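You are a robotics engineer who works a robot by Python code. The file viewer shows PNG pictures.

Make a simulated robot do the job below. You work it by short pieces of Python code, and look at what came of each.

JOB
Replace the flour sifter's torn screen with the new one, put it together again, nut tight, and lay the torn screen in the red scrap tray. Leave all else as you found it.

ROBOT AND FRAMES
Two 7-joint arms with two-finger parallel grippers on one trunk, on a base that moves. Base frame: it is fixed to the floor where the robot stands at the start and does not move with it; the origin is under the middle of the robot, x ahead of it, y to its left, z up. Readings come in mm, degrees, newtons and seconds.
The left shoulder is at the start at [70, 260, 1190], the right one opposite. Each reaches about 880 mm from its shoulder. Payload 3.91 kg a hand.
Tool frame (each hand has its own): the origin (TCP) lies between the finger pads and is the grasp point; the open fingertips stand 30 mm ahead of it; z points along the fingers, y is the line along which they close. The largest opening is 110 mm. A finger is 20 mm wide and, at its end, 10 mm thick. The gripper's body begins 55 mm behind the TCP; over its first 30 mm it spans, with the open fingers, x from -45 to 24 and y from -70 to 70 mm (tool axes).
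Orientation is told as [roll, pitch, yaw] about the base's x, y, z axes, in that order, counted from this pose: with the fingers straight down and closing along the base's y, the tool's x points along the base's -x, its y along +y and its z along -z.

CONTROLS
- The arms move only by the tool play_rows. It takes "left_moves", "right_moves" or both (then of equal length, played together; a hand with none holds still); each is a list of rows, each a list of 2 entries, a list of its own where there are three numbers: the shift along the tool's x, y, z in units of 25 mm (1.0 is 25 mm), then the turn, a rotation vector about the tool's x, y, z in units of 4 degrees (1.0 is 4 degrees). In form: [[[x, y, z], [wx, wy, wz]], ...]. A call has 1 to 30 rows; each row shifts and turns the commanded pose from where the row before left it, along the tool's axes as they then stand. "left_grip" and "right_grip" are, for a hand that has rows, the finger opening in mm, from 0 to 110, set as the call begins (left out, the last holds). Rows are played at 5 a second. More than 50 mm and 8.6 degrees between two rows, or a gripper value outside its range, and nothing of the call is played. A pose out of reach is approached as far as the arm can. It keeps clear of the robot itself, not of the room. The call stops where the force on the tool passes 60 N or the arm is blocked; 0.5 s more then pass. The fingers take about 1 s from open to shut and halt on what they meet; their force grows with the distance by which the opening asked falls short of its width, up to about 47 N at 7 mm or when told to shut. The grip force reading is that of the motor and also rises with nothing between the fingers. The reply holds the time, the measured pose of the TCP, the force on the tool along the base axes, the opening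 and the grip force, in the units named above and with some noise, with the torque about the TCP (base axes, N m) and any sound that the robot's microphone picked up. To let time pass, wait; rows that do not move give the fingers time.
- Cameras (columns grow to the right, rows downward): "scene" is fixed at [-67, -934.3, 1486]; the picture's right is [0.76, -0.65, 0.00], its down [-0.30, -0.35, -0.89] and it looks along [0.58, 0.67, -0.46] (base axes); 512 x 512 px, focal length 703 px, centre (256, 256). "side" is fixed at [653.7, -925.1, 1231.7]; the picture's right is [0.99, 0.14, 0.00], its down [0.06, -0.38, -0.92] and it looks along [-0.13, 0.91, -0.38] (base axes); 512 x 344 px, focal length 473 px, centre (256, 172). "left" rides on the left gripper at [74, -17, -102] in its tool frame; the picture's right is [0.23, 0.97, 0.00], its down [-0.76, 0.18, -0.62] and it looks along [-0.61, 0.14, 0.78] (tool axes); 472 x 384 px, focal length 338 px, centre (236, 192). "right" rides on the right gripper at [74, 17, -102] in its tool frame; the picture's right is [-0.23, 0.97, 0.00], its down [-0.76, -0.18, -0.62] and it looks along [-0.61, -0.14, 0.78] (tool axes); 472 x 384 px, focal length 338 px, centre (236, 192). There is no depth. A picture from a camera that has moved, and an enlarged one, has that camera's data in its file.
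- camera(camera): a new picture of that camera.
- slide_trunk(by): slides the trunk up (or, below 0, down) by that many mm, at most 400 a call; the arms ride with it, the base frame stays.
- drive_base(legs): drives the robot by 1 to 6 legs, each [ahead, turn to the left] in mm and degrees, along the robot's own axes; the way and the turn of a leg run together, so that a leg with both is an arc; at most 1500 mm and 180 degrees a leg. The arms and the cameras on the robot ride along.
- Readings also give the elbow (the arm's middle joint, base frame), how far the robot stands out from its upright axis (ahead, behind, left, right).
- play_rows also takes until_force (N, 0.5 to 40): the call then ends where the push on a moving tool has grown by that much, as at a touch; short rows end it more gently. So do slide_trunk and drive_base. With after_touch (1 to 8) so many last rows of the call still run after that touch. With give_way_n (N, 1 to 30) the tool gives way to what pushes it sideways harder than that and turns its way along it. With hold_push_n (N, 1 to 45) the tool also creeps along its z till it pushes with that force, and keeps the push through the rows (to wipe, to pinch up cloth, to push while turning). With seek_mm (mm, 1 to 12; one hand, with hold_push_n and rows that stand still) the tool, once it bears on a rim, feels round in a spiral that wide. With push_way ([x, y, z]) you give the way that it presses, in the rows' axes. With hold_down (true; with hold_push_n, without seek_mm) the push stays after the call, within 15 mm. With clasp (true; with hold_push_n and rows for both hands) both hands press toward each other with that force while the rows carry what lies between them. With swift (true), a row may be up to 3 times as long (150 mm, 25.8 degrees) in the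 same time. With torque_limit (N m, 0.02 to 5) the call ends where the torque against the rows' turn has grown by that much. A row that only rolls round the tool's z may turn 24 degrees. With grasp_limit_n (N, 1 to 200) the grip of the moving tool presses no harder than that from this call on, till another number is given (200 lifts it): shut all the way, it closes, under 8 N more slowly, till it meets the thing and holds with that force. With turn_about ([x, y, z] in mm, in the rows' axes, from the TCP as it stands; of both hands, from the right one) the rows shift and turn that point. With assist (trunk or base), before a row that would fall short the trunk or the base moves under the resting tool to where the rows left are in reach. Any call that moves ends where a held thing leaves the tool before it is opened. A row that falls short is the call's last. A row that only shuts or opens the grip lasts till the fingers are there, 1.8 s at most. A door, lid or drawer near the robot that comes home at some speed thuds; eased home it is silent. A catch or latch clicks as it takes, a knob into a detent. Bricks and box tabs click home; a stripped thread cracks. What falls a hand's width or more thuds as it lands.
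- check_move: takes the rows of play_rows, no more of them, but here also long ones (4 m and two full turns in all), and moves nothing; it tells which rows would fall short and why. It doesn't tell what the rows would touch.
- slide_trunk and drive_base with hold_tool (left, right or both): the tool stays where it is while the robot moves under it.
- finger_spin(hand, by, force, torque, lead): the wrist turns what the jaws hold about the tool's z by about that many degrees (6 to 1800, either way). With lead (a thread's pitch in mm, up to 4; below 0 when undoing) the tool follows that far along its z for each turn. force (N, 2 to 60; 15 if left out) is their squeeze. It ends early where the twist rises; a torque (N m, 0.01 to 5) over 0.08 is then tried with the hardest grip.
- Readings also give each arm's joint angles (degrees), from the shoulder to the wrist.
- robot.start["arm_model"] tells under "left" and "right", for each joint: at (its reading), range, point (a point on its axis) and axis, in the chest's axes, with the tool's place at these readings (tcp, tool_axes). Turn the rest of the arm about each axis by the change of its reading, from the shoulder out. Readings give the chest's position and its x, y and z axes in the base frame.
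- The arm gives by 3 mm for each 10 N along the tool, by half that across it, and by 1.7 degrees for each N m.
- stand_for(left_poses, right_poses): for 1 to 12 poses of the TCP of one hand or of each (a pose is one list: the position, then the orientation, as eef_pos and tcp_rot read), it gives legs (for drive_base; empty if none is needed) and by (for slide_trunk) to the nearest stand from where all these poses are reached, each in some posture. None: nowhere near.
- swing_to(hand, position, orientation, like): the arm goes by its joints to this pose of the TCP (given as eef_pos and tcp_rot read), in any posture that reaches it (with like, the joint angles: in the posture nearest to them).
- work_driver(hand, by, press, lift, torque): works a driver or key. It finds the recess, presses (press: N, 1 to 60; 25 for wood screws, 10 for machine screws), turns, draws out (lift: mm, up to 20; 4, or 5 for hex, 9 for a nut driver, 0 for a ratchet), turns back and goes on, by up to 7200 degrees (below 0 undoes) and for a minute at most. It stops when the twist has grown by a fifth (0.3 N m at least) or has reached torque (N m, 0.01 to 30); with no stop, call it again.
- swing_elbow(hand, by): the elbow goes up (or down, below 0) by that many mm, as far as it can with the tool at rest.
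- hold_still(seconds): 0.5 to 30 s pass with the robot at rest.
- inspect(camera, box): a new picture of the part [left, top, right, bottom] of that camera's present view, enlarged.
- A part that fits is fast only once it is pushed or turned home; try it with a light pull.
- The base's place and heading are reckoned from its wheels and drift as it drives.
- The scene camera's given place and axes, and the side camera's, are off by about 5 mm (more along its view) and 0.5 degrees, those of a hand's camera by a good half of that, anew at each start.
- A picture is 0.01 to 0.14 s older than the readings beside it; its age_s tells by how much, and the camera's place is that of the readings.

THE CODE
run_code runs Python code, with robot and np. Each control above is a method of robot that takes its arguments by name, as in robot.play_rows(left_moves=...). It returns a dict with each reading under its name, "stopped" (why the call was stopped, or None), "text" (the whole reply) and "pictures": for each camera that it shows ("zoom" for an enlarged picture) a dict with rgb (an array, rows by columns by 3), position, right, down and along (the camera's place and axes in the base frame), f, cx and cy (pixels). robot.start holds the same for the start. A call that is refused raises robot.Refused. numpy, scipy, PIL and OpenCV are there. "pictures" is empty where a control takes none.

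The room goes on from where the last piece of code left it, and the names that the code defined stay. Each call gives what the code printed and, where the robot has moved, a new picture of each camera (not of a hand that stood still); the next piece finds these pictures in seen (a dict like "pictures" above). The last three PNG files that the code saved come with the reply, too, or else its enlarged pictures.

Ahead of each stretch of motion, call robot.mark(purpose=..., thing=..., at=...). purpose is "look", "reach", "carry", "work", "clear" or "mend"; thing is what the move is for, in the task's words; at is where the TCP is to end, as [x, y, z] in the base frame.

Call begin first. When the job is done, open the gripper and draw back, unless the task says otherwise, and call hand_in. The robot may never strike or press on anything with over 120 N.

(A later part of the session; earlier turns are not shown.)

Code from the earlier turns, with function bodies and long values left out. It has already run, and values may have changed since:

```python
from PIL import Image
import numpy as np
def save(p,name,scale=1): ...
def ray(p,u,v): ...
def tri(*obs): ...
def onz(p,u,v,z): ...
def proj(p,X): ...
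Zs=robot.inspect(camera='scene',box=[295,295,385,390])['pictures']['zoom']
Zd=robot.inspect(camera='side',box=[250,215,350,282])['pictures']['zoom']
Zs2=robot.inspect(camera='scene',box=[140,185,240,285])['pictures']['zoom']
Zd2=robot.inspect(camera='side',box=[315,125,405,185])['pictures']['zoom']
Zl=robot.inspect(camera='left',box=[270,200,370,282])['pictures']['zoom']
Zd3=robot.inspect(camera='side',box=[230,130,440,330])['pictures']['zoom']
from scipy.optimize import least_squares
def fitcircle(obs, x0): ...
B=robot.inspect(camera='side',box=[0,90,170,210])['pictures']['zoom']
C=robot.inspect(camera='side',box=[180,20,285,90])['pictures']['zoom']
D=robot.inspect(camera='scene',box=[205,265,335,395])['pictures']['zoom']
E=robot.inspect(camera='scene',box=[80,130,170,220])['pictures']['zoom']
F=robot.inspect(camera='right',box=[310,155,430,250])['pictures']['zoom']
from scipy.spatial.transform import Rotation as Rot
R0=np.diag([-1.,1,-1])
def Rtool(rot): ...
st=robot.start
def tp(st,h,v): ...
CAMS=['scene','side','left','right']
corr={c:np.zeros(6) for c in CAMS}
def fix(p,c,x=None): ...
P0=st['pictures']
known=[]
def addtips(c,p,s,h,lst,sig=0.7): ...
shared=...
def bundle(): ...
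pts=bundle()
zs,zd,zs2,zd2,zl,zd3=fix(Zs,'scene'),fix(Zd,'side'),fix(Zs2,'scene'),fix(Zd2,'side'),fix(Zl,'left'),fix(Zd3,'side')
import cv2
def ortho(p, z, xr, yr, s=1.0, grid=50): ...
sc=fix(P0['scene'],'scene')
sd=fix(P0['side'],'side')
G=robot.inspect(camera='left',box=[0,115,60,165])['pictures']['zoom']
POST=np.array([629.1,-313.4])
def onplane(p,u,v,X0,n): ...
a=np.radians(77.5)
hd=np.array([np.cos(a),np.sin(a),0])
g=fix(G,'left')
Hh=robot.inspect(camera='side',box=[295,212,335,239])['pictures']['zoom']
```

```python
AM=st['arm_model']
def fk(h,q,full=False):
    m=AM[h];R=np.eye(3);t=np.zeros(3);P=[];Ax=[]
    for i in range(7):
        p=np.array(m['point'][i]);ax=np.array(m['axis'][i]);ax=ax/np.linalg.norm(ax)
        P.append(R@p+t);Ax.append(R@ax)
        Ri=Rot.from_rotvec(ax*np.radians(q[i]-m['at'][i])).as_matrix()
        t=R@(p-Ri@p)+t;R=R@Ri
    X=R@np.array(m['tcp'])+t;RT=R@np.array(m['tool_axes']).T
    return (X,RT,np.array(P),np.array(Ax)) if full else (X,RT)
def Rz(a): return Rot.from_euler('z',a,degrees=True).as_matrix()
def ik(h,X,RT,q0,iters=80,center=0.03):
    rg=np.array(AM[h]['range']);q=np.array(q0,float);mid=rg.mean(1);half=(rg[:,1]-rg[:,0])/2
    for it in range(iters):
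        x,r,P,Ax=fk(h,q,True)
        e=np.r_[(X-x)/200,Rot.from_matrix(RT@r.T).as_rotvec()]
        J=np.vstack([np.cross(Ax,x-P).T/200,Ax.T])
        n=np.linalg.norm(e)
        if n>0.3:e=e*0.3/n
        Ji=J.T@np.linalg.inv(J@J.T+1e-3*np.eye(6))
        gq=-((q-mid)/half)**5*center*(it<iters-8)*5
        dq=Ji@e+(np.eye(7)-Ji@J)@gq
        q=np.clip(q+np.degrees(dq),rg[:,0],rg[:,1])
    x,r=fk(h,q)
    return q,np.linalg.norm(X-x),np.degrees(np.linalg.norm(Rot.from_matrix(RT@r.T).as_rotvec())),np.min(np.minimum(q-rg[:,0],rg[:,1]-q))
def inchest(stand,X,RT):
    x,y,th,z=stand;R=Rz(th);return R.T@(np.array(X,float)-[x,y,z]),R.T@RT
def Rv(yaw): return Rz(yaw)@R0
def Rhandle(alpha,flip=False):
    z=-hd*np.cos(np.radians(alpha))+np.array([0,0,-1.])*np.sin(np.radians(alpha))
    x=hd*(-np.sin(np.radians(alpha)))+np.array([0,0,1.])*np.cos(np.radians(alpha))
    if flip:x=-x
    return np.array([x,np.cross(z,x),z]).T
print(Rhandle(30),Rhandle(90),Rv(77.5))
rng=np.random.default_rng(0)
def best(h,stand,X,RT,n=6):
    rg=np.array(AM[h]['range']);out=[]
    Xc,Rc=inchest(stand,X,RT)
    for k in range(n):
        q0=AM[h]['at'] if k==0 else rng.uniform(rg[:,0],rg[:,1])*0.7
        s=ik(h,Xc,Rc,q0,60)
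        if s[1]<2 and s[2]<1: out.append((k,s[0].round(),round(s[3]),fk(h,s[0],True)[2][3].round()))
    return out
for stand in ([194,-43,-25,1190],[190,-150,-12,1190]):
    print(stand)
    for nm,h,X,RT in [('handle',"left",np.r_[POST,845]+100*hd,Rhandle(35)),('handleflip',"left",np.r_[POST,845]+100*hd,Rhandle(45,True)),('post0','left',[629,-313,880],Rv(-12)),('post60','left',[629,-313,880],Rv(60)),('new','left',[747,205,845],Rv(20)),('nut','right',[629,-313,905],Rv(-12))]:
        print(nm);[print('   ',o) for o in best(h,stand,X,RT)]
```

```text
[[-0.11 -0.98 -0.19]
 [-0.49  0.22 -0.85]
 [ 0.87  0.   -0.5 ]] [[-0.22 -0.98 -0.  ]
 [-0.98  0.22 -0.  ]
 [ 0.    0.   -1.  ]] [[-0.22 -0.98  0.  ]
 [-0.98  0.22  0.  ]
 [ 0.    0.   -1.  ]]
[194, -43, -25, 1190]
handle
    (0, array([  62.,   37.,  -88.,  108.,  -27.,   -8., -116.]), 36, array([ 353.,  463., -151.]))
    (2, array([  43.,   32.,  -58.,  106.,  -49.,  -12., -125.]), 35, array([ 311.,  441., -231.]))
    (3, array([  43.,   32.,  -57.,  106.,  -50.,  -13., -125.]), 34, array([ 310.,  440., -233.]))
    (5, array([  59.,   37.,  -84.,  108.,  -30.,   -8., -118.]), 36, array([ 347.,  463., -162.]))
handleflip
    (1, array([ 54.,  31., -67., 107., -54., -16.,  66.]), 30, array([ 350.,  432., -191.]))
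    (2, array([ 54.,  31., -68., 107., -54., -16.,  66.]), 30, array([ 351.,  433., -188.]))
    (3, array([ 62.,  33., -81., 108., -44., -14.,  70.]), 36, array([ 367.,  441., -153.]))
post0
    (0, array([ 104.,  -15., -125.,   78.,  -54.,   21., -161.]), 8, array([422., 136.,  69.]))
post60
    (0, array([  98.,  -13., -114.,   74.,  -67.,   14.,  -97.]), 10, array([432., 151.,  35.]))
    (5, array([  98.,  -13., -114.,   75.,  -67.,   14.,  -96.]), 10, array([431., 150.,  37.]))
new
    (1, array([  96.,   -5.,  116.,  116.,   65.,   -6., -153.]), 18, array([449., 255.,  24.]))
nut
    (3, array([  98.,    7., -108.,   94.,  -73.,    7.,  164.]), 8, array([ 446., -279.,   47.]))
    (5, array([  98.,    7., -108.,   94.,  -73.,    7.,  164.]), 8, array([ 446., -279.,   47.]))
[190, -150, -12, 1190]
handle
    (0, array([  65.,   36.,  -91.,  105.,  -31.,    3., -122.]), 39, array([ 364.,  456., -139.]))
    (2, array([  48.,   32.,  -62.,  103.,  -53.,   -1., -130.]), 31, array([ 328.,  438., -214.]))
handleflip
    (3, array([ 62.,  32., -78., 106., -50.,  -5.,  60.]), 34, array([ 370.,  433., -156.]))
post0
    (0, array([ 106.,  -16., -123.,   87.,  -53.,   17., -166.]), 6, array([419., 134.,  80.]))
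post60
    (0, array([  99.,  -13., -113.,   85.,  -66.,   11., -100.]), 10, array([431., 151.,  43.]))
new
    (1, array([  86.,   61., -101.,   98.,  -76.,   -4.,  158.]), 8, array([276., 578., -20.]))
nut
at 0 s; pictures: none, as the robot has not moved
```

```python
from scipy.spatial.transform import Slerp
def follow(h,stand,poses,q0=None,step=60):
    q=np.array(AM[h]['at'] if q0 is None else q0,float);out=[]
    for X,RT in poses:
        Xc,Rc=inchest(stand,X,RT);x0,r0=fk(h,q)
        rv=Rot.from_matrix(Rc@r0.T).as_rotvec()
        n=int(max(np.linalg.norm(Xc-x0)/step,np.degrees(np.linalg.norm(rv))/20))+1;we=0
        for k in range(1,n+1):
            q,e,ea,m=ik(h,x0+(Xc-x0)*k/n,Rot.from_rotvec(rv*k/n).as_matrix()@r0,q,14 if k<n else 30)
            we=max(we,e)
        out.append((round(we,1),round(m),q.round()))
    return out
Lp=[(np.r_[POST,845]+100*hd,Rhandle(35)),([629,-313,960],Rv(50)),([629,-313,880],Rv(50)),([722,0,840],Rv(30)),([747,205,845],Rv(30)),([629,-313,960],Rv(50))]
Rp=[([629,-313,905],Rv(-12)),([572,-402,820],Rv(-12)),([560,-470,1000],Rv(-12))]
import time;t=time.time()
for sxy in ([194,-43,-25],[230,-60,-30],[200,-150,-12],[225,-200,-12]):
    for z in (1090,1190,1290,1390):
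        s=sxy+[z];a=follow('left',s,Lp);b=follow('right',s,Rp)
        print(s,[o[:2] for o in a],[o[:2] for o in b])
print(time.time()-t)
```

```text
[194, -43, -25, 1090] [(np.float64(0.0), 27), (np.float64(0.0), 11), (np.float64(0.0), 11), (np.float64(0.0), 15), (np.float64(0.0), 3), (np.float64(0.0), 11)] [(np.float64(146.5), 0), (np.float64(83.2), 0), (np.float64(25.0), 0)]
[194, -43, -25, 1190] [(np.float64(0.0), 36), (np.float64(0.0), 11), (np.float64(0.0), 10), (np.float64(0.0), 17), (np.float64(0.0), 2), (np.float64(0.0), 11)] [(np.float64(182.2), 0), (np.float64(151.4), 0), (np.float64(21.1), 0)]
[194, -43, -25, 1290] [(np.float64(0.0), 45), (np.float64(0.0), 10), (np.float64(0.0), 9), (np.float64(0.0), 22), (np.float64(0.0), 0), (np.float64(0.0), 10)] [(np.float64(247.0), 0), (np.float64(248.2), 0), (np.float64(52.0), 0)]
[194, -43, -25, 1390] [(np.float64(0.0), 39), (np.float64(0.0), 9), (np.float64(0.0), 4), (np.float64(0.0), 13), (np.float64(0.0), 0), (np.float64(0.0), 9)] [(np.float64(333.4), 0), (np.float64(357.6), 0), (np.float64(133.6), 0)]
[230, -60, -30, 1090] [(np.float64(0.0), 15), (np.float64(0.0), 19), (np.float64(0.0), 19), (np.float64(0.0), 10), (np.float64(32.2), 0), (np.float64(0.0), 19)] [(np.float64(167.4), 0), (np.float64(105.5), 0), (np.float64(38.0), 0)]
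[230, -60, -30, 1190] [(np.float64(0.0), 25), (np.float64(0.0), 19), (np.float64(0.0), 18), (np.float64(0.0), 14), (np.float64(0.0), 3), (np.float64(0.0), 18)] [(np.float64(206.5), 0), (np.float64(171.7), 0), (np.float64(37.3), 0)]
[230, -60, -30, 1290] [(np.float64(0.0), 39), (np.float64(0.0), 17), (np.float64(0.0), 17), (np.float64(0.0), 20), (np.float64(0.0), 0), (np.float64(0.0), 18)] [(np.float64(270.8), 0), (np.float64(264.6), 0), (np.float64(73.8), 0)]
[230, -60, -30, 1390] [(np.float64(0.0), 37), (np.float64(0.0), 16), (np.float64(0.0), 16), (np.float64(0.0), 15), (np.float64(0.1), 0), (np.float64(0.0), 16)] [(np.float64(354.6), 0), (np.float64(371.0), 0), (np.float64(150.9), 0)]
[200, -150, -12, 1090] [(np.float64(0.0), 28), (np.float64(0.0), 12), (np.float64(0.0), 11), (np.float64(0.0), 16), (np.float64(0.0), 0), (np.float64(0.0), 12)] [(np.float64(123.9), 0), (np.float64(66.5), 0), (np.float64(1.8), 0)]
[200, -150, -12, 1190] [(np.float64(0.0), 37), (np.float64(0.0), 11), (np.float64(0.0), 10), (np.float64(0.0), 17), (np.float64(0.1), 0), (np.float64(0.0), 11)] [(np.float64(167.7), 0), (np.float64(140.4), 0), (np.float64(1.8), 0)]
[200, -150, -12, 1290] [(np.float64(0.0), 40), (np.float64(0.0), 10), (np.float64(0.0), 9), (np.float64(0.0), 9), (np.float64(36.5), 0), (np.float64(0.0), 10)] [(np.float64(238.8), 0), (np.float64(241.2), 0), (np.float64(20.6), 0)]
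[200, -150, -12, 1390] [(np.float64(0.0), 34), (np.float64(0.0), 9), (np.float64(0.0), 8), (np.float64(0.0), 3), (np.float64(49.3), 0), (np.float64(0.0), 9)] [(np.float64(330.5), 0), (np.float64(354.4), 0), (np.float64(106.6), 0)]
[225, -200, -12, 1090] [(np.float64(0.0), 19), (np.float64(0.0), 19), (np.float64(0.0), 18), (np.float64(0.0), 13), (np.float64(0.0), 0), (np.float64(0.0), 19)] [(np.float64(151.8), 0), (np.float64(95.5), 0), (np.float64(10.2), 0)]
[225, -200, -12, 1190] [(np.float64(0.0), 29), (np.float64(0.0), 18), (np.float64(0.0), 16), (np.float64(0.0), 15), (np.float64(0.1), 0), (np.float64(0.0), 17)] [(np.float64(200.3), 0), (np.float64(172.3), 0), (np.float64(18.9), 0)]
[225, -200, -12, 1290] [(np.float64(0.0), 36), (np.float64(0.0), 16), (np.float64(0.0), 16), (np.float64(0.0), 6), (np.float64(52.6), 0), (np.float64(0.0), 16)] [(np.float64(271.5), 0), (np.float64(272.2), 0), (np.float64(50.9), 0)]
[225, -200, -12, 1390] [(np.float64(0.0), 30), (np.float64(0.0), 16), (np.float64(0.0), 16), (np.float64(0.0), 0), (np.float64(70.6), 0), (np.float64(0.0), 16)] [(np.float64(361.5), 0), (np.float64(384.5), 0), (np.float64(137.7), 0)]
8.114222288131714
at 0 s; pictures: none, as the robot has not moved
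```

```python
def pose_of(s,h): return np.array(s[h+'_eef_pos'],float),Rtool(s[h+'_tcp_rot'])
def eul(RT): return Rot.from_matrix(RT@R0.T).as_euler('xyz',degrees=True)
def rows_from(p0,poses):
    X,R=p0;rows=[]
    for X1,R1 in poses:
        X1=np.array(X1,float)
        rows.append([list(map(float,R.T@(X1-X)/25)),list(map(float,np.degrees(Rot.from_matrix(R.T@R1).as_rotvec())/4))]);X,R=X1,R1
    return rows
def emu(h,stand,poses):
    ps=[]
    for X,RT in poses:
        Xc,Rc=inchest(stand,X,RT);ps.append((Xc+[0,0,1190],Rc))
    return robot.check_move(**{h+'_moves':rows_from(pose_of(st,h),ps)})['text']
for s in ([194,-43,-25,1190],[200,-150,-12,1190],[200,-150,-12,1090]):
    print(s);print(' L',emu('left',s,Lp));print(' R',emu('right',s,Rp))
```

```text
[194, -43, -25, 1190]
 L every row is in reach
 R right hand would fall short: row 1, 2, 3 (row 1: joint 1, 2 at its end (1 is at the shoulder); short by 190.0 mm and 6.0 degrees; another posture of the arm reaches the last pose; with assist the robot looks for a place from which the rows are in reach)
[200, -150, -12, 1190]
 L left hand would fall short: row 5 (row 5: joint 3, 7 at its end (1 is at the shoulder); short by 53.0 mm and 0.0 degrees; another posture of the arm reaches the last pose; with assist the robot looks for a place from which the rows are in reach)
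 R right hand would fall short: row 1, 2, 3 (row 1: joint 2, 7 at its end (1 is at the shoulder); short by 258.0 mm and 0.0 degrees; the last pose is in reach with the trunk moved by -200.0 mm; with assist the robot looks for a place from which the rows are in reach)
[200, -150, -12, 1090]
 L left hand would fall short: row 5 (row 5: joint 3, 7 at its end (1 is at the shoulder); short by 42.0 mm and 0.0 degrees; another posture of the arm reaches the last pose; with assist the robot looks for a place from which the rows are in reach)
 R right hand would fall short: row 1, 2, 3 (row 1: joint 2, 7 at its end (1 is at the shoulder); short by 244.0 mm and 0.0 degrees; the last pose is in reach with the trunk moved by -100.0 mm; with assist the robot looks for a place from which the rows are in reach)
at 0 s; pictures: scene, side
```

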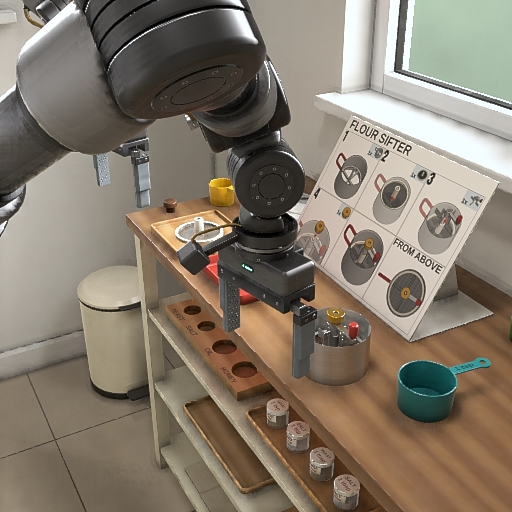

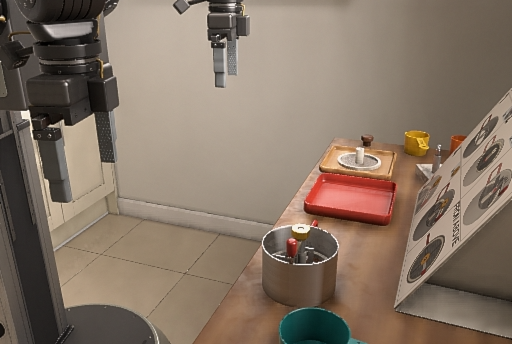

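```python
def arc(a,t):
    if abs(t)<1e-6: return [a,0,0]
    r=a/np.radians(t);return [r*np.sin(np.radians(t)),r*(1-np.cos(np.radians(t))),t]
def edge(x,y): return ((531+0.214*(y+313))-x)/np.hypot(1,0.214)
Lp=[(np.r_[POST,845]+100*hd,Rhandle(35)),([629,-313,960],Rv(77.5)),([629,-313,880],Rv(77.5)),([722,0,840],Rv(60)),([747,205,845],Rv(60))]
Rp=[([629,-313,960],Rv(77.5)),([629,-313,890],Rv(77.5)),([572,-402,820],Rv(77.5)),([570,-520,980],Rv(77.5))]
def qr(s):
    Xc,Rc=inchest(s,*Rp[0]);return ik('right',Xc,Rc,[98,7,-108,94,-73,7,74],60)[0]
for sxy in (arc(200,-25),arc(200,-35),arc(160,-35),arc(220,-20),[180,-130,-25],[170,-150,-15]):
    for z in (1090,1190,1290,1390):
        s=list(sxy)+[z];a=follow('left',s,Lp);b=follow('right',s,Rp,qr(s))
        print(np.round(s),round(edge(*sxy[:2])),[(int(o[0]),o[1]) for o in a],[(int(o[0]),o[1]) for o in b],b[1][2],b[3][2])
```

```text
[ 194.  -43.  -25. 1090.] 386 [(0, 27), (0, 11), (0, 11), (0, 14), (0, 2)] [(0, 18), (0, 18), (0, 17), (0, 11)] [ 114.    6. -114.   98.  -66.   21.   78.] [ 127.   30. -123.   97.  -73.   29.   50.]
[ 194.  -43.  -25. 1190.] 386 [(0, 36), (0, 11), (0, 11), (0, 16), (0, 11)] [(0, 18), (0, 18), (0, 17), (0, 13)] [ 100.    6. -114.   94.  -66.    8.   75.] [ 113.   33. -119.   99.  -71.   16.   52.]
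[ 194.  -43.  -25. 1290.] 386 [(0, 45), (0, 11), (0, 9), (0, 20), (0, 22)] [(0, 17), (0, 17), (0, 19), (0, 14)] [  86.    5. -113.   85.  -67.   -2.   67.] [  98.   33. -114.   95.  -70.    5.   49.]
[ 194.  -43.  -25. 1390.] 386 [(0, 39), (0, 9), (0, 5), (0, 27), (0, 15)] [(0, 17), (0, 18), (0, 23), (0, 16)] [  70.    4. -107.   69.  -66.  -12.   53.] [  82.   32. -107.   86.  -68.   -5.   41.]
[ 188.  -59.  -35. 1090.] 389 [(0, 17), (0, 18), (0, 19), (0, 9), (54, 0)] [(0, 14), (0, 14), (0, 18), (0, 14)] [ 113.   -9. -113.   83.  -66.   26.   70.] [ 123.   13. -122.   85.  -70.   34.   46.]
[ 188.  -59.  -35. 1190.] 389 [(0, 27), (0, 17), (0, 18), (0, 13), (0, 10)] [(0, 14), (0, 13), (0, 17), (0, 15)] [  99.  -10. -113.   79.  -67.   13.   67.] [ 111.   15. -118.   87.  -69.   21.   48.]
[ 188.  -59.  -35. 1290.] 389 [(0, 41), (0, 16), (0, 17), (0, 19), (0, 19)] [(0, 13), (0, 12), (0, 17), (0, 15)] [  84.  -11. -112.   68.  -69.    2.   57.] [  97.   16. -114.   83.  -69.   10.   45.]
[ 188.  -59.  -35. 1390.] 389 [(0, 38), (0, 15), (0, 18), (0, 30), (0, 13)] [(0, 12), (0, 10), (0, 20), (0, 15)] [  68.  -13. -104.   47.  -69.  -10.   39.] [  82.   15. -108.   72.  -69.   -1.   35.]
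[ 150.  -47.  -35. 1090.] 428 [(0, 24), (0, 16), (0, 18), (0, 10), (38, 0)] [(0, 9), (0, 9), (0, 17), (0, 13)] [ 111.  -14. -117.   69.  -67.   30.   62.] [ 121.    7. -125.   71.  -71.   39.   38.]
[ 150.  -47.  -35. 1190.] 428 [(0, 34), (0, 16), (0, 17), (0, 14), (0, 9)] [(0, 10), (0, 9), (0, 17), (0, 14)] [  98.  -14. -115.   64.  -69.   18.   58.] [ 109.   10. -120.   73.  -70.   25.   41.]
[ 150.  -47.  -35. 1290.] 428 [(0, 45), (0, 16), (0, 17), (0, 20), (0, 17)] [(0, 9), (0, 7), (0, 17), (0, 14)] [  83.  -16. -112.   51.  -70.    7.   47.] [  96.   10. -115.   69.  -70.   14.   37.]
[ 150.  -47.  -35. 1390.] 428 [(0, 41), (0, 15), (0, 19), (0, 31), (0, 12)] [(0, 6), (19, 0), (0, 14), (0, 13)] [  69.  -23. -124.   25.  -62.   13.   36.] [  81.    9. -105.   55.  -71.    2.   26.]
[ 216.  -38.  -20. 1090.] 366 [(0, 29), (0, 3), (0, 3), (0, 16), (0, 6)] [(0, 17), (0, 18), (0, 16), (0, 8)] [ 115.   15. -114.  110.  -66.   17.   85.] [ 131.   41. -124.  107.  -76.   27.   54.]
[ 216.  -38.  -20. 1190.] 366 [(0, 38), (0, 3), (0, 2), (0, 17), (0, 12)] [(0, 18), (0, 18), (0, 16), (0, 11)] [ 101.   15. -115.  106.  -66.    4.   82.] [ 115.   44. -119.  109.  -73.   13.   56.]
[ 216.  -38.  -20. 1290.] 366 [(0, 45), (0, 2), (0, 1), (0, 19), (0, 21)] [(0, 17), (0, 17), (0, 19), (0, 13)] [  86.   14. -113.   97.  -67.   -7.   74.] [  99.   44. -114.  106.  -71.    1.   53.]
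[ 216.  -38.  -20. 1390.] 366 [(0, 39), (0, 0), (60, 0), (0, 26), (0, 17)] [(0, 17), (0, 19), (0, 24), (0, 16)] [  70.   13. -108.   82.  -65.  -16.   61.] [  81.   43. -106.   96.  -68.   -9.   44.]
[ 180 -130  -25 1090] 382 [(0, 21), (0, 18), (0, 19), (0, 10), (15, 0)] [(0, 18), (0, 18), (0, 18), (0, 14)] [ 114.   -5. -112.   92.  -65.   23.   85.] [ 126.   22. -118.  103.  -70.   30.   65.]
[ 180 -130  -25 1190] 382 [(0, 30), (0, 18), (0, 18), (0, 14), (0, 10)] [(0, 18), (0, 17), (0, 18), (0, 15)] [ 100.   -6. -113.   88.  -66.   10.   82.] [ 113.   24. -116.  105.  -69.   16.   67.]
[ 180 -130  -25 1290] 382 [(0, 41), (0, 17), (0, 17), (0, 20), (0, 8)] [(0, 17), (0, 16), (0, 18), (0, 16)] [  85.   -7. -112.   78.  -68.   -1.   73.] [  99.   24. -114.  101.  -68.    4.   63.]
[ 180 -130  -25 1390] 382 [(0, 35), (0, 16), (0, 18), (0, 29), (0, 5)] [(0, 15), (0, 15), (0, 20), (0, 16)] [  69.   -8. -106.   61.  -68.  -12.   57.] [  83.   23. -110.   91.  -68.   -7.   55.]
[ 170 -150  -15 1090] 387 [(0, 30), (0, 16), (0, 15), (0, 14), (0, 6)] [(0, 19), (0, 19), (0, 18), (0, 12)] [ 114.    4. -112.  101.  -65.   20.   94.] [ 129.   33. -119.  113.  -72.   27.   73.]
[ 170 -150  -15 1190] 387 [(0, 40), (0, 15), (0, 15), (0, 17), (0, 10)] [(0, 18), (0, 18), (0, 17), (0, 14)] [ 100.    3. -113.   97.  -66.    7.   91.] [ 115.   35. -117.  115.  -70.   13.   75.]
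[ 170 -150  -15 1290] 387 [(0, 40), (0, 15), (0, 14), (0, 22), (0, 6)] [(0, 17), (0, 17), (0, 18), (0, 15)] [  86.    3. -113.   88.  -67.   -3.   83.] [  99.   35. -115.  111.  -69.    0.   72.]
[ 170 -150  -15 1390] 387 [(0, 35), (0, 14), (0, 12), (0, 24), (0, 4)] [(0, 16), (0, 17), (0, 21), (0, 16)] [  70.    2. -107.   72.  -67.  -14.   68.] [  82.   35. -109.  101.  -68.  -11.   63.]
at 0 s; pictures: none, as the robot has not moved
```

```python
robot.mark(purpose='reach',thing='flour sifter',at=[600,-265,1065])
r=robot.drive_base(legs=[[205,-29]])
print(r['text']);cur=r
```

```text
time_s: 2.2
left_eef_pos: [602.2, -260.0, 1064.4]
left_tcp_rot: [0.1, 0.1, -28.0]
left_ft_force: [-0.1, -0.1, 0.4]
left_torque: [0.02, 0.03, 0.02]
left_grip_width: 109.8
left_grasp_force: 0.0
left_joint angles: [128.9, -0.6, -116.1, 103.4, -55.2, 32.0, -165.1]
left_elbow: [631.8, -24.2, 1418.4]
right_eef_pos: [321.4, -607.8, 1030.8]
right_tcp_rot: [0.0, 0.1, -28.2]
right_ft_force: [0.0, 0.3, -0.5]
right_torque: [-0.01, 0.01, 0.01]
right_grip_width: 110.0
right_grasp_force: 0.1
right_joint angles: [-22.4, 129.2, 15.0, 130.1, -56.8, 19.3, 148.9]
right_elbow: [104.3, -626.4, 1404.7]
trunk travel left (down, up): [-700.0, 240.0]
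robot x, y, heading: [192.7, -50.5, -28.0]
stands out: [507.0, 284.0, 325.0, 633.0]
chest position: [195.0, -53.3, 1190.3]
chest axes: [[0.882, -0.4712, -0.001], [0.4712, 0.882, 0.0009], [0.0005, -0.0013, 1.0]]
at 2 s; pictures: scene, right, left, side
```

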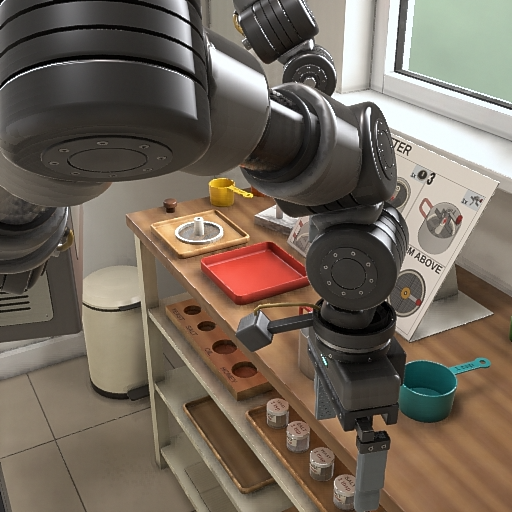

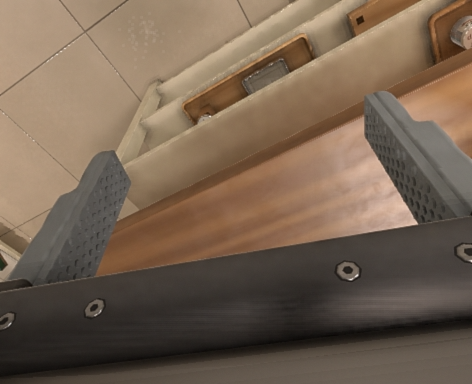

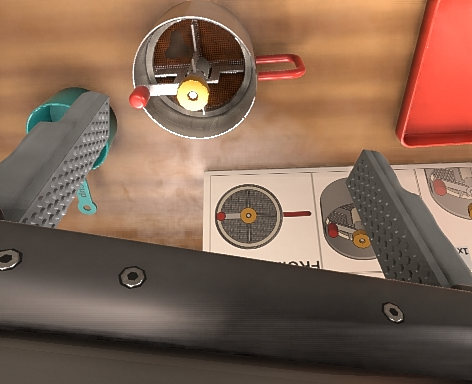

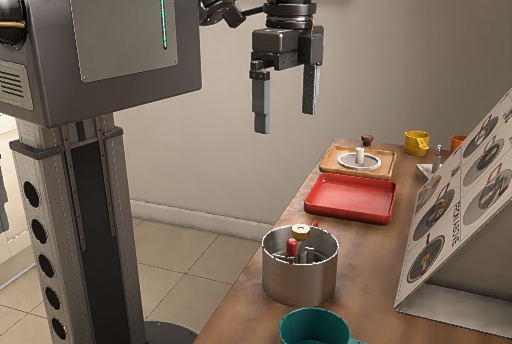

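```python
S1=cur;P1=dict(seen)
L1=robot.inspect(camera='left',box=[120,5,320,150])['pictures']['zoom']
L1b=robot.inspect(camera='left',box=[125,45,235,135])['pictures']['zoom']
T1=robot.inspect(camera='side',box=[235,65,345,139])['pictures']['zoom']
save(L1,'L1.png',2);save(L1b,'L1b.png',2);save(T1,'T1.png',2)
for v in ([9.5,55,30],[-9.5,55,30],[0,-65,30]): print(v,2*proj(fix(T1,'side'),tp(S1,'left',v)))
print('nut',2*proj(fix(L1b,'left'),pts['nut']),'knob',2*proj(fix(L1b,'left'),pts['knob']))
```

```text
[9.5, 55, 30] [619.64 437.95]
[-9.5, 55, 30] [718.43 456.05]
[0, -65, 30] [247.87 629.71]
nut [494.55 442.92] knob [ 18.21 485.92]
at 2 s; pictures: L1.png, L1b.png, T1.png
```

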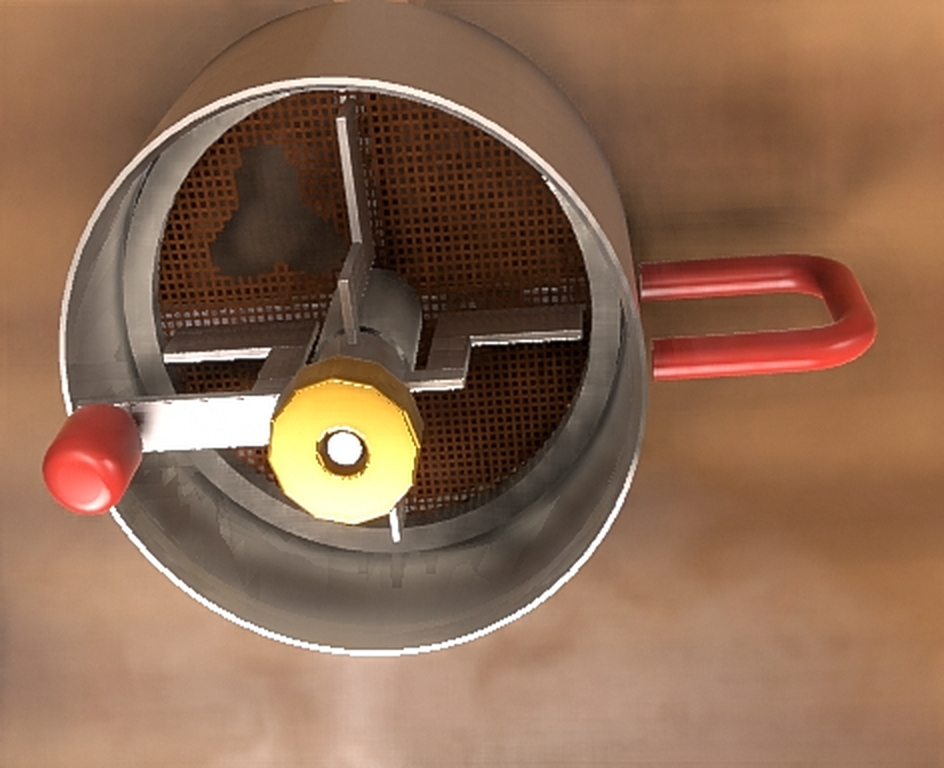

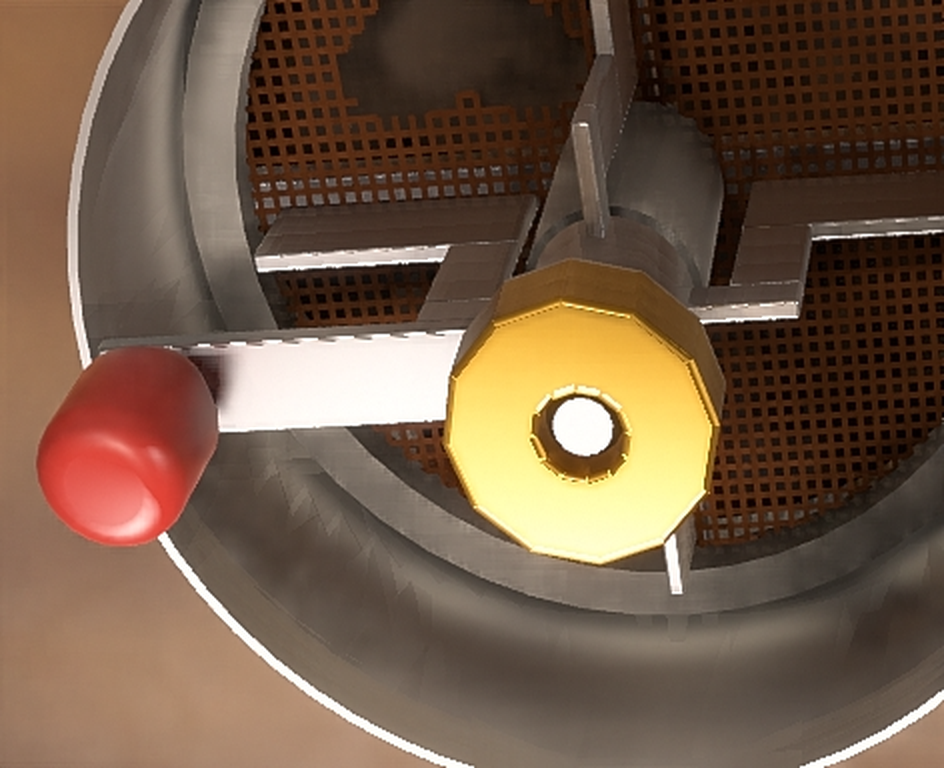

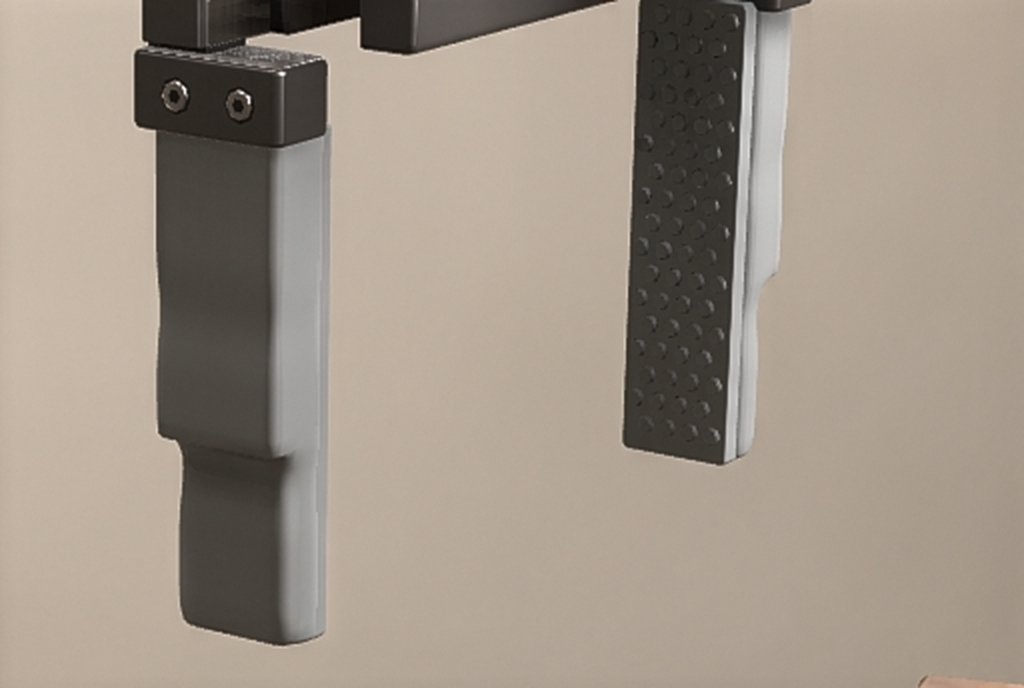

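```python
# world (fixed cams, start readings) -> frame of the readings after the drive
odo=np.zeros(3);OC=np.array([195.,-52,0])
def w2r(X,o=None):
    o=odo if o is None else o
    return (np.array(X,float)-OC)@Rz(o[2]).T+OC+[o[0],o[1],0]
def fix2(p,c,old=False,x=None,o=None):
    q=fix(p,c,x);o=odo if o is None else o
    if old or c in('scene','side'):
        q['position']=w2r(q['position'],o)
        for k in('right','down','along'): q[k]=Rz(o[2])@q[k]
    return q
known_old=list(known);known=[]
OLD={id(Zl),id(G),id(F),id(P0['left']),id(P0['right'])}
addtips('side',T1,S1,'left',[([9.5,55,30],(623/2,447/2)),([-9.5,55,30],(725/2,465/2)),([0,-65,30],(234/2,635/2))])
shared['nut'].append(('left',L1b,582/2,432/2));shared['knob'].append(('left',L1b,105/2,494/2))
def bundle(verbose=True):
    global odo
    names=list(shared)
    x0=np.concatenate([corr[c] for c in CAMS]+[odo]+[tri(*[(fix2(p,c,id(p) in OLD),u,v) for c,p,u,v in shared[n]])[0] for n in names])
    def res(x):
        cc={c:x[6*i:6*i+6] for i,c in enumerate(CAMS)};o=x[24:27];out=[]
        for c in CAMS:
            s=np.array([4,4,7,.4,.4,.4]) if c in('scene','side') else np.array([2,2,2,.3,.3,.3])
            out+=list(cc[c]/s)
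        out+=list(o/[6,6,1.5])
        def e(q,u,v,X,sig):
            z=(X-q['position'])@q['along']
            return list((proj(q,X)-[u,v])*z/q['f']/sig)
        for c,p,u,v,X,sig in known_old: out+=e(fix(p,c,cc[c]),u,v,X,sig)
        for c,p,u,v,X,sig in known: out+=e(fix2(p,c,False,cc[c],o),u,v,X,sig)
        for j,n in enumerate(names):
            for c,p,u,v in shared[n]: out+=e(fix2(p,c,id(p) in OLD,cc[c],o),u,v,x[27+3*j:30+3*j],0.4 if c in('scene','side') else 0.6)
        return out
    s=least_squares(res,x0)
    for i,c in enumerate(CAMS): corr[c]=s.x[6*i:6*i+6]
    odo=s.x[24:27].copy()
    pts={n:s.x[27+3*j:30+3*j] for j,n in enumerate(names)}
    if verbose: print(corr,odo);print(pts);print(np.array(s.fun[27:]))
    return pts
pts=bundle()
zs,zd,l1,l1b=fix2(Zs,'scene'),fix2(Zd,'side'),fix2(L1,'left'),fix2(L1b,'left')
N=pts['nut'];K=pts['knob'];azk=np.degrees(np.arctan2(*(K-N)[[1,0]]));print('crank az',azk,np.hypot(*(K-N)[:2]))
def dirv(az): return np.array([np.cos(np.radians(az)),np.sin(np.radians(az)),0])
def rz_on(p,u,v,az):
    X=onplane(p,u,v,N,dirv(az+90));return np.array([(X-N)@dirv(az),X[2]])
for uv in [(290,168),(326,175),(326,192),(290,186),(326,245),(306,75),(213,72),(305,105),(290,125),(290,195)]: print('side',uv,rz_on(zd,*uv,azk+90))
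for uv in [(168,207),(203,196),(141,178),(141,222),(168,238)]: print('scene',uv,rz_on(zs,*uv,azk-90))
for uv in [(640,282),(810,274),(655,360),(835,345),(876,322)]: print('handle',uv,rz_on(l1,uv[0]/2,uv[1]/2,azk+180))
print('nut R',[np.hypot(*(onz(l1b,u/2,v/2,N[2])-N)[:2]) for u,v in[(447,443),(719,424),(565,303),(600,564),(531,430),(631,430)]])
print('post tip',tri((l1b,582/2,426/2),(zd,259,72),(zs,233,99)))
```

```text
{'scene': array([-0.88,  0.8 ,  0.07, -0.54, -0.14,  0.5 ]), 'side': array([ 0.1 ,  0.12,  1.05, -0.12, -0.13,  0.36]), 'left': array([-0.3 , -2.78,  2.35,  0.03, -0.09, -0.02]), 'right': array([-1.54, -1.1 , -0.52,  0.08, -0.13,  0.08])} [-4.91 -2.62  1.42]
{'nut': array([ 630.05, -304.95,  888.39]), 'knob': array([ 621.19, -350.86,  894.19]), 'sleeve': array([734.98, 215.64, 832.29]), 'tamper': array([760.98, 369.74, 816.58])}
[ 0.03 -0.38 -0.96 -0.41  0.22  0.22  0.15 -0.3   0.06 -0.29  0.46  0.36
  0.05  0.09 -0.05 -0.4   0.19 -0.11  0.48 -0.09 -0.55  0.14 -0.04 -0.27
  0.07  0.48 -0.02 -0.28 -0.3  -0.41  0.06  0.07  0.06 -0.86 -0.69  0.24
  0.41  0.24  0.51  0.19  0.29  0.07 -0.53  0.26 -0.64  0.97 -0.41  0.25
  0.33 -0.15 -0.4   0.24  0.23  0.07  0.36 -0.25 -0.13 -0.71  0.11  0.29
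 -0.09 -0.11  0.13  0.29  0.01 -0.23 -0.08  0.21]
crank az -100.91922746760605 46.759214691466454
side (290, 168) [  9.99 856.85]
side (326, 175) [ 20.69 856.77]
side (326, 192) [ 20.93 851.1 ]
side (290, 186) [ 10.2  850.81]
side (326, 245) [ 21.66 833.19]
side (306, 75) [ 13.56 888.33]
side (213, 72) [-13.9  884.01]
side (305, 105) [ 13.63 878.55]
side (290, 125) [  9.48 871.11]
side (290, 195) [ 10.31 847.78]
scene (168, 207) [ 21.22 856.58]
scene (203, 196) [  8.99 856.34]
scene (141, 178) [ 31.1  869.98]
scene (141, 222) [ 30.48 854.45]
scene (168, 238) [ 20.74 845.49]
handle (640, 282) [ 57.29 804.73]
handle (810, 274) [ 94.02 807.85]
handle (655, 360) [ 58.03 853.28]
handle (835, 345) [ 93.21 852.15]
handle (876, 322) [102.97 840.87]
nut R [np.float64(13.352253179403046), np.float64(13.966385583812073), np.float64(13.155349882489666), np.float64(13.984986224435632), np.float64(4.822548468963004), np.float64(5.155672958361713)]
post tip (array([ 629.94, -304.88,  886.87]), [0.06361000051743022, 0.24114782647665603, 0.23854257729751974])
at 2 s; pictures: none, as the robot has not moved
```

```python
from scipy.interpolate import CubicSpline,PchipInterpolator
def smooth_path(p0,wps,vmax=40,wmax=7.5,nmin=3,n=None):
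    Xs=np.array([p0[0]]+[np.array(w[0],float) for w in wps]);Rs=[p0[1]]+[w[1] for w in wps]
    rv=np.array([Rot.from_matrix(R@Rs[0].T).as_rotvec() for R in Rs])
    d=[max(np.linalg.norm(Xs[i+1]-Xs[i])/vmax,np.degrees(Rot.from_matrix(Rs[i+1]@Rs[i].T).magnitude())/wmax,1e-3) for i in range(len(wps))]
    s=np.r_[0,np.cumsum(d)];fx=PchipInterpolator(s,Xs);fr=PchipInterpolator(s,rv)
    m=n or max(nmin,int(np.ceil(s[-1]))+2)
    while True:
        k=np.arange(m)+0.5;w=np.minimum(1,np.minimum(k,m-k)/2.5);u=np.cumsum(w)/w.sum()*s[-1]
        ps=[(fx(t),Rot.from_rotvec(fr(t)).as_matrix()@Rs[0]) for t in u]
        rows=rows_from(p0,ps);a=np.array(rows)
        if np.linalg.norm(a[:,0],axis=1).max()*25<min(49,vmax*1.2) and np.linalg.norm(a[:,1],axis=1).max()*4<8.5: return rows,ps
        m+=1
def hand_pose(h,n=6):
    # mean pose of the tool from the hand camera's reported place (no motion)
    Xs=[];Ms=[]
    for i in range(n):
        p=robot.camera(camera=h)['pictures'][h];Xs.append(p['position']);Ms.append(np.array([p['right'],p['down'],p['along']]).T)
    return np.array(Xs),np.array(Ms)
def show(r,hs=('left','right')):
    print('t',r['time_s'],'stopped',r['stopped'])
    for h in hs: print(h,r[h+'_eef_pos'],r[h+'_tcp_rot'],'F',r[h+'_ft_force'],'T',r[h+'_torque'],'w',r[h+'_grip_width'],r[h+'_grasp_force'],'q',r[h+'_joint angles'])
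    ex=[l for l in r['text'].split('\n') if not l.startswith(('left_','right_','time_s','trunk','robot x','stands','chest'))]
    if ex: print(ex)
print(hand_pose('left',3)[0])
hd=dirv(79.1);hn=dirv(169.1)
N0=np.array([N[0],N[1],0])
Rh=Rhandle(25);Xh=N0+95.2*hd+[0,0,853.5]
pre=Xh-45*Rh[:,2]
p0=pose_of(cur,'left')
rows,ps=smooth_path(p0,[(pre,Rh)])
print(len(rows),pre,eul(Rh));print(robot.check_move(left_moves=rows)['text'])
for X,R in ps[::3]: print(X,X+30*R[:,2])
```

```text
[[ 529.6 -239.4 1168.1]
 [ 529.6 -239.4 1168.1]
 [ 529.6 -239.4 1168.1]]
18 [ 655.76 -171.42  872.52] [-0.  65.  79.1]
every row is in reach
[ 602.89 -258.86 1061.94] [ 602.42 -259.01 1031.94]
[ 611.81 -244.1  1029.96] [ 606.06 -247.91 1000.76]
[ 622.11 -227.07  993.06] [ 612.1  -236.45  966.38]
[ 632.41 -210.03  956.16] [ 620.75 -225.59  933.32]
[ 642.71 -192.99  919.26] [ 632.26 -214.34  900.95]
[ 653.01 -175.96  882.36] [ 646.45 -201.78  868.57]
at 2 s; pictures: scene, side
```

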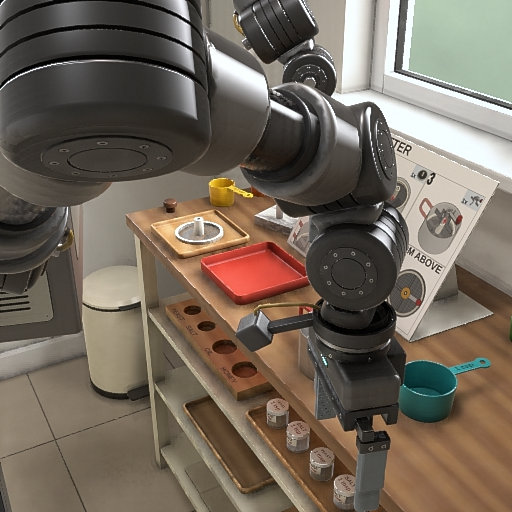

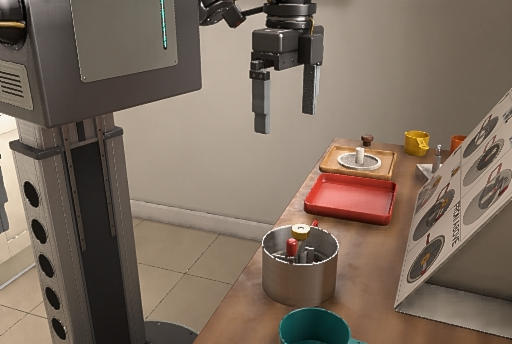

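```python
robot.mark(purpose='reach',thing="flour sifter's handle",at=list(map(float,Xh)))
cur=robot.play_rows(left_moves=rows,left_grip=44);show(cur,['left'])
```

```text
t 6.3 stopped None
left [656.3, -168.2, 874.3] [-0.5, 65.2, 78.5] F [0.9, -0.5, -0.2] T [-0.02, 0.01, 0.0] w 44.3 0.0 q [69.2, 51.7, -107.7, 117.2, -1.4, -1.5, -118.9]
["left joints allow a turn about the tool's z of: [50.0, -290.0]"]
at 6 s; pictures: scene, left, side
```

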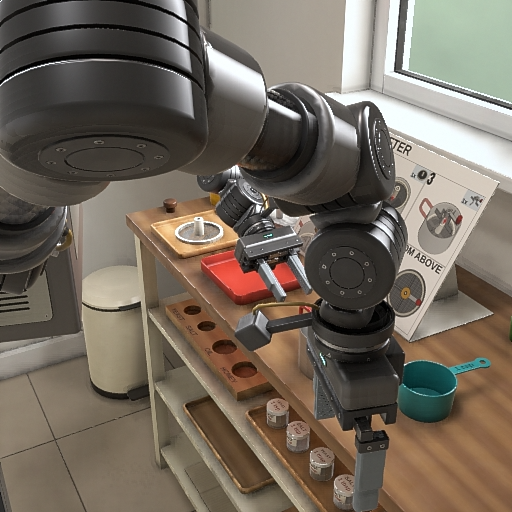

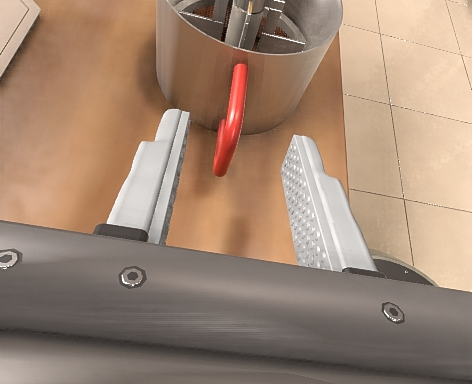

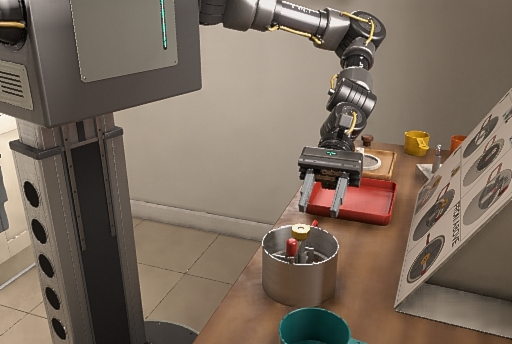

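```python
def overlay(p,c,polys,name,scale=2,old=False):
    q=fix2(p,c,old);im=cv2.resize(np.asarray(p['rgb']).astype(np.uint8),None,fx=scale,fy=scale,interpolation=cv2.INTER_CUBIC)
    for P in polys:
        uv=proj(q,np.atleast_2d(np.array(P,float)))*scale-0.5
        uv=np.atleast_2d(uv)
        if len(uv)==1: cv2.drawMarker(im,tuple(int(round(t)) for t in uv[0]),(0,255,0),cv2.MARKER_CROSS,10,1)
        else: cv2.polylines(im,[np.round(uv*16).astype(np.int32)],False,(0,255,0),1,cv2.LINE_AA,4)
    Image.fromarray(im).save(name)
def circ(c,r,z=None):
    t=np.linspace(0,2*np.pi,60);return np.c_[c[0]+r*np.cos(t),c[1]+r*np.sin(t),np.full(60,c[2] if z is None else z)]
# tool pose from a hand picture
CT={}
for h in('left','right'):
    p=P0[h];X,R=pose_of(st,h);M=np.array([p['right'],p['down'],p['along']]).T
    CT[h]=(R.T@(p['position']-X),R.T@M)
def tool_of(p,h):
    M=np.array([p['right'],p['down'],p['along']]).T;R=M@np.linalg.inv(CT[h][1]);U,_,V=np.linalg.svd(R);R=U@V
    return p['position']-R@CT[h][0],R
print(CT)
L2=robot.inspect(camera='left',box=[120,0,360,195])['pictures']['zoom']
X,R=tool_of(L2,'left');print(X,eul(R))
hpoly=[N0+r*hd+[0,0,z] for r,z in[(56,853),(93,852),(98,847),(98,812),(93,806),(56,805)]]
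overlay(L2,'left',[hpoly,circ(N,56,863),circ(N,56,789),circ(N,9,849)],'o.png')
T2=robot.inspect(camera='side',box=[270,165,390,246])['pictures']['zoom']
overlay(T2,'side',[hpoly,circ(N,56,863),[N]]+[[X+R@np.array([a,b,30])] for a in(-9.5,9.5) for b in(-22,22)],'o2.png')
```

```text
{'left': (array([  73.18,  -17.2 , -103.37]), array([[ 0.23, -0.76, -0.61],
       [ 0.97,  0.18,  0.14],
       [ 0.  , -0.62,  0.78]])), 'right': (array([  73.03,   18.35, -101.07]), array([[-0.23, -0.76, -0.61],
       [ 0.97, -0.18, -0.14],
       [ 0.  , -0.62,  0.78]]))}
[ 656.25 -168.94  874.96] [-0.41 65.29 78.43]
at 6 s; pictures: o.png, o2.png
```

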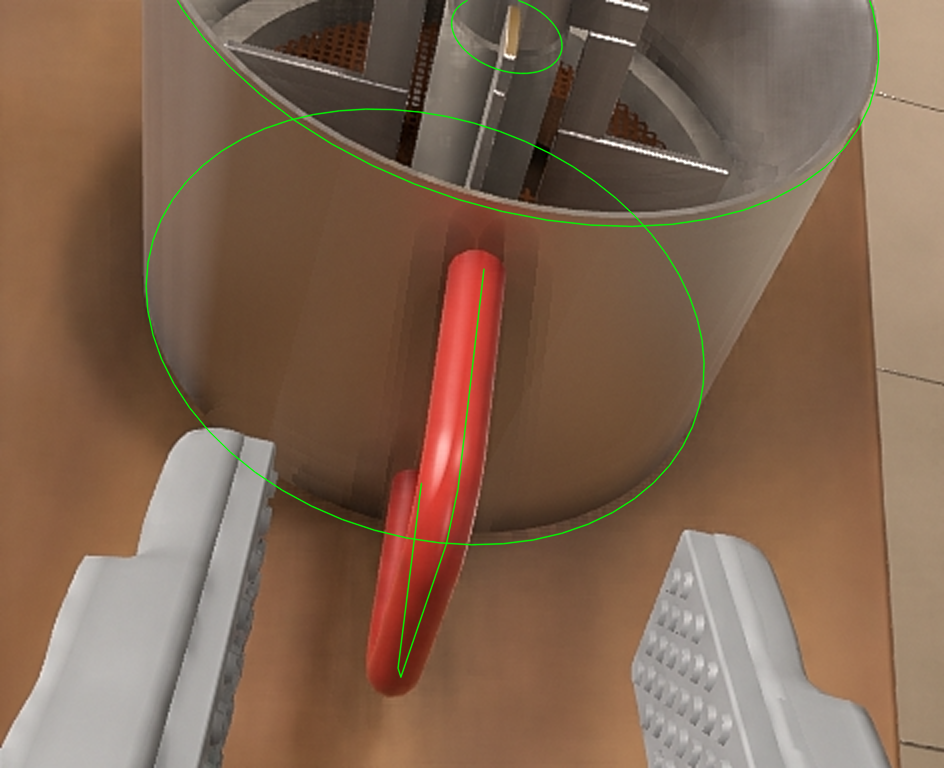

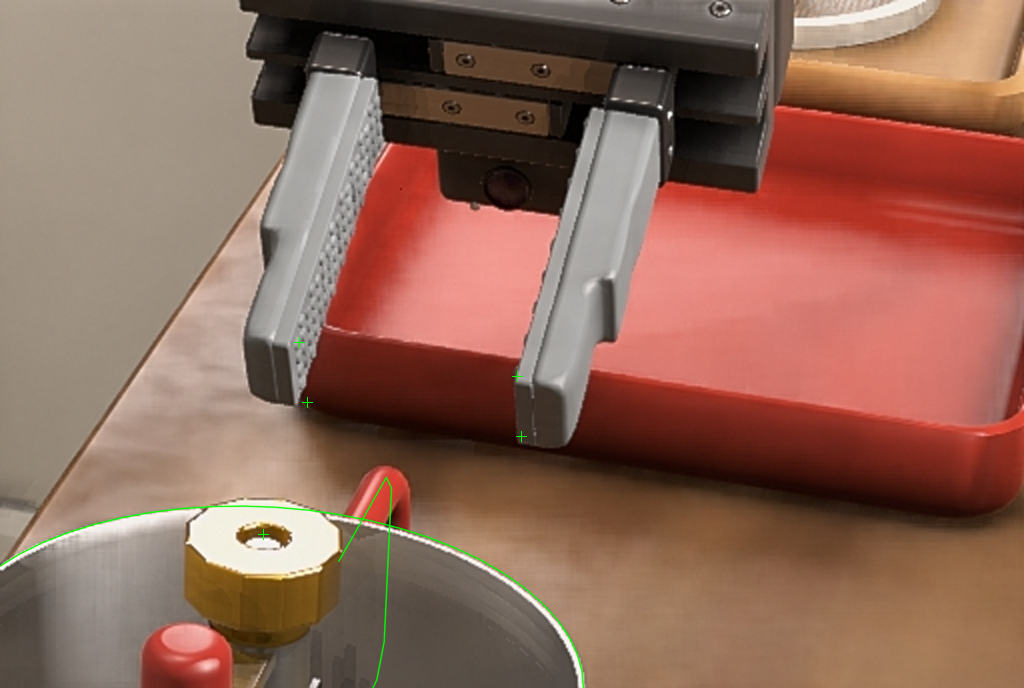

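```python
def go(h,wps,grip=None,vmax=40,wmax=7.5,nmin=3,still=0,p0=None,n=None,**kw):
    global cur
    p0=p0 or pose_of(cur,h)
    rows,ps=smooth_path(p0,wps,vmax,wmax,nmin,n)
    rows=rows+[[[0,0,0],[0,0,0]]]*still
    a={h+'_moves':rows}
    if grip is not None:a[h+'_grip']=grip
    cur=robot.play_rows(**a,**kw);show(cur,[h]);return cur
def grip(h,w,n=1,**kw):
    global cur
    cur=robot.play_rows(**{h+'_moves':[[[0,0,0],[0,0,0]]]*n,h+'_grip':w},**kw);show(cur,[h]);return cur
Xh=Xh-1.0*hn
print(Xh)
go('left',[(Xh,Rh)],grip=26,vmax=15)
X,R=pose_of(cur,'left');print('err',R.T@(X-Xh))
if abs((X-Xh)@R[:,1])<1.5:
    grip('left',0)
```

```text
[ 649.03 -211.65  853.5 ]
t 7.8 stopped None
left [649.9, -211.7, 852.3] [0.7, 65.0, 79.5] F [0.5, -0.5, 0.4] T [-0.01, 0.02, -0.03] w 26.3 0.0 q [66.7, 44.0, -106.5, 111.7, -0.8, -3.7, -118.2]
["left joints allow a turn about the tool's z of: [60.0, -300.0]"]
err [-1.14 -0.87  0.39]
t 8.6 stopped None
left [649.6, -213.5, 852.7] [0.5, 65.0, 79.5] F [-1.3, 0.6, 1.5] T [-0.02, -0.05, -0.1] w 8.1 46.7 q [66.7, 44.1, -106.5, 111.9, -0.7, -4.1, -118.1]
["left joints allow a turn about the tool's z of: [60.0, -300.0]"]
at 9 s; pictures: scene, left, side
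```

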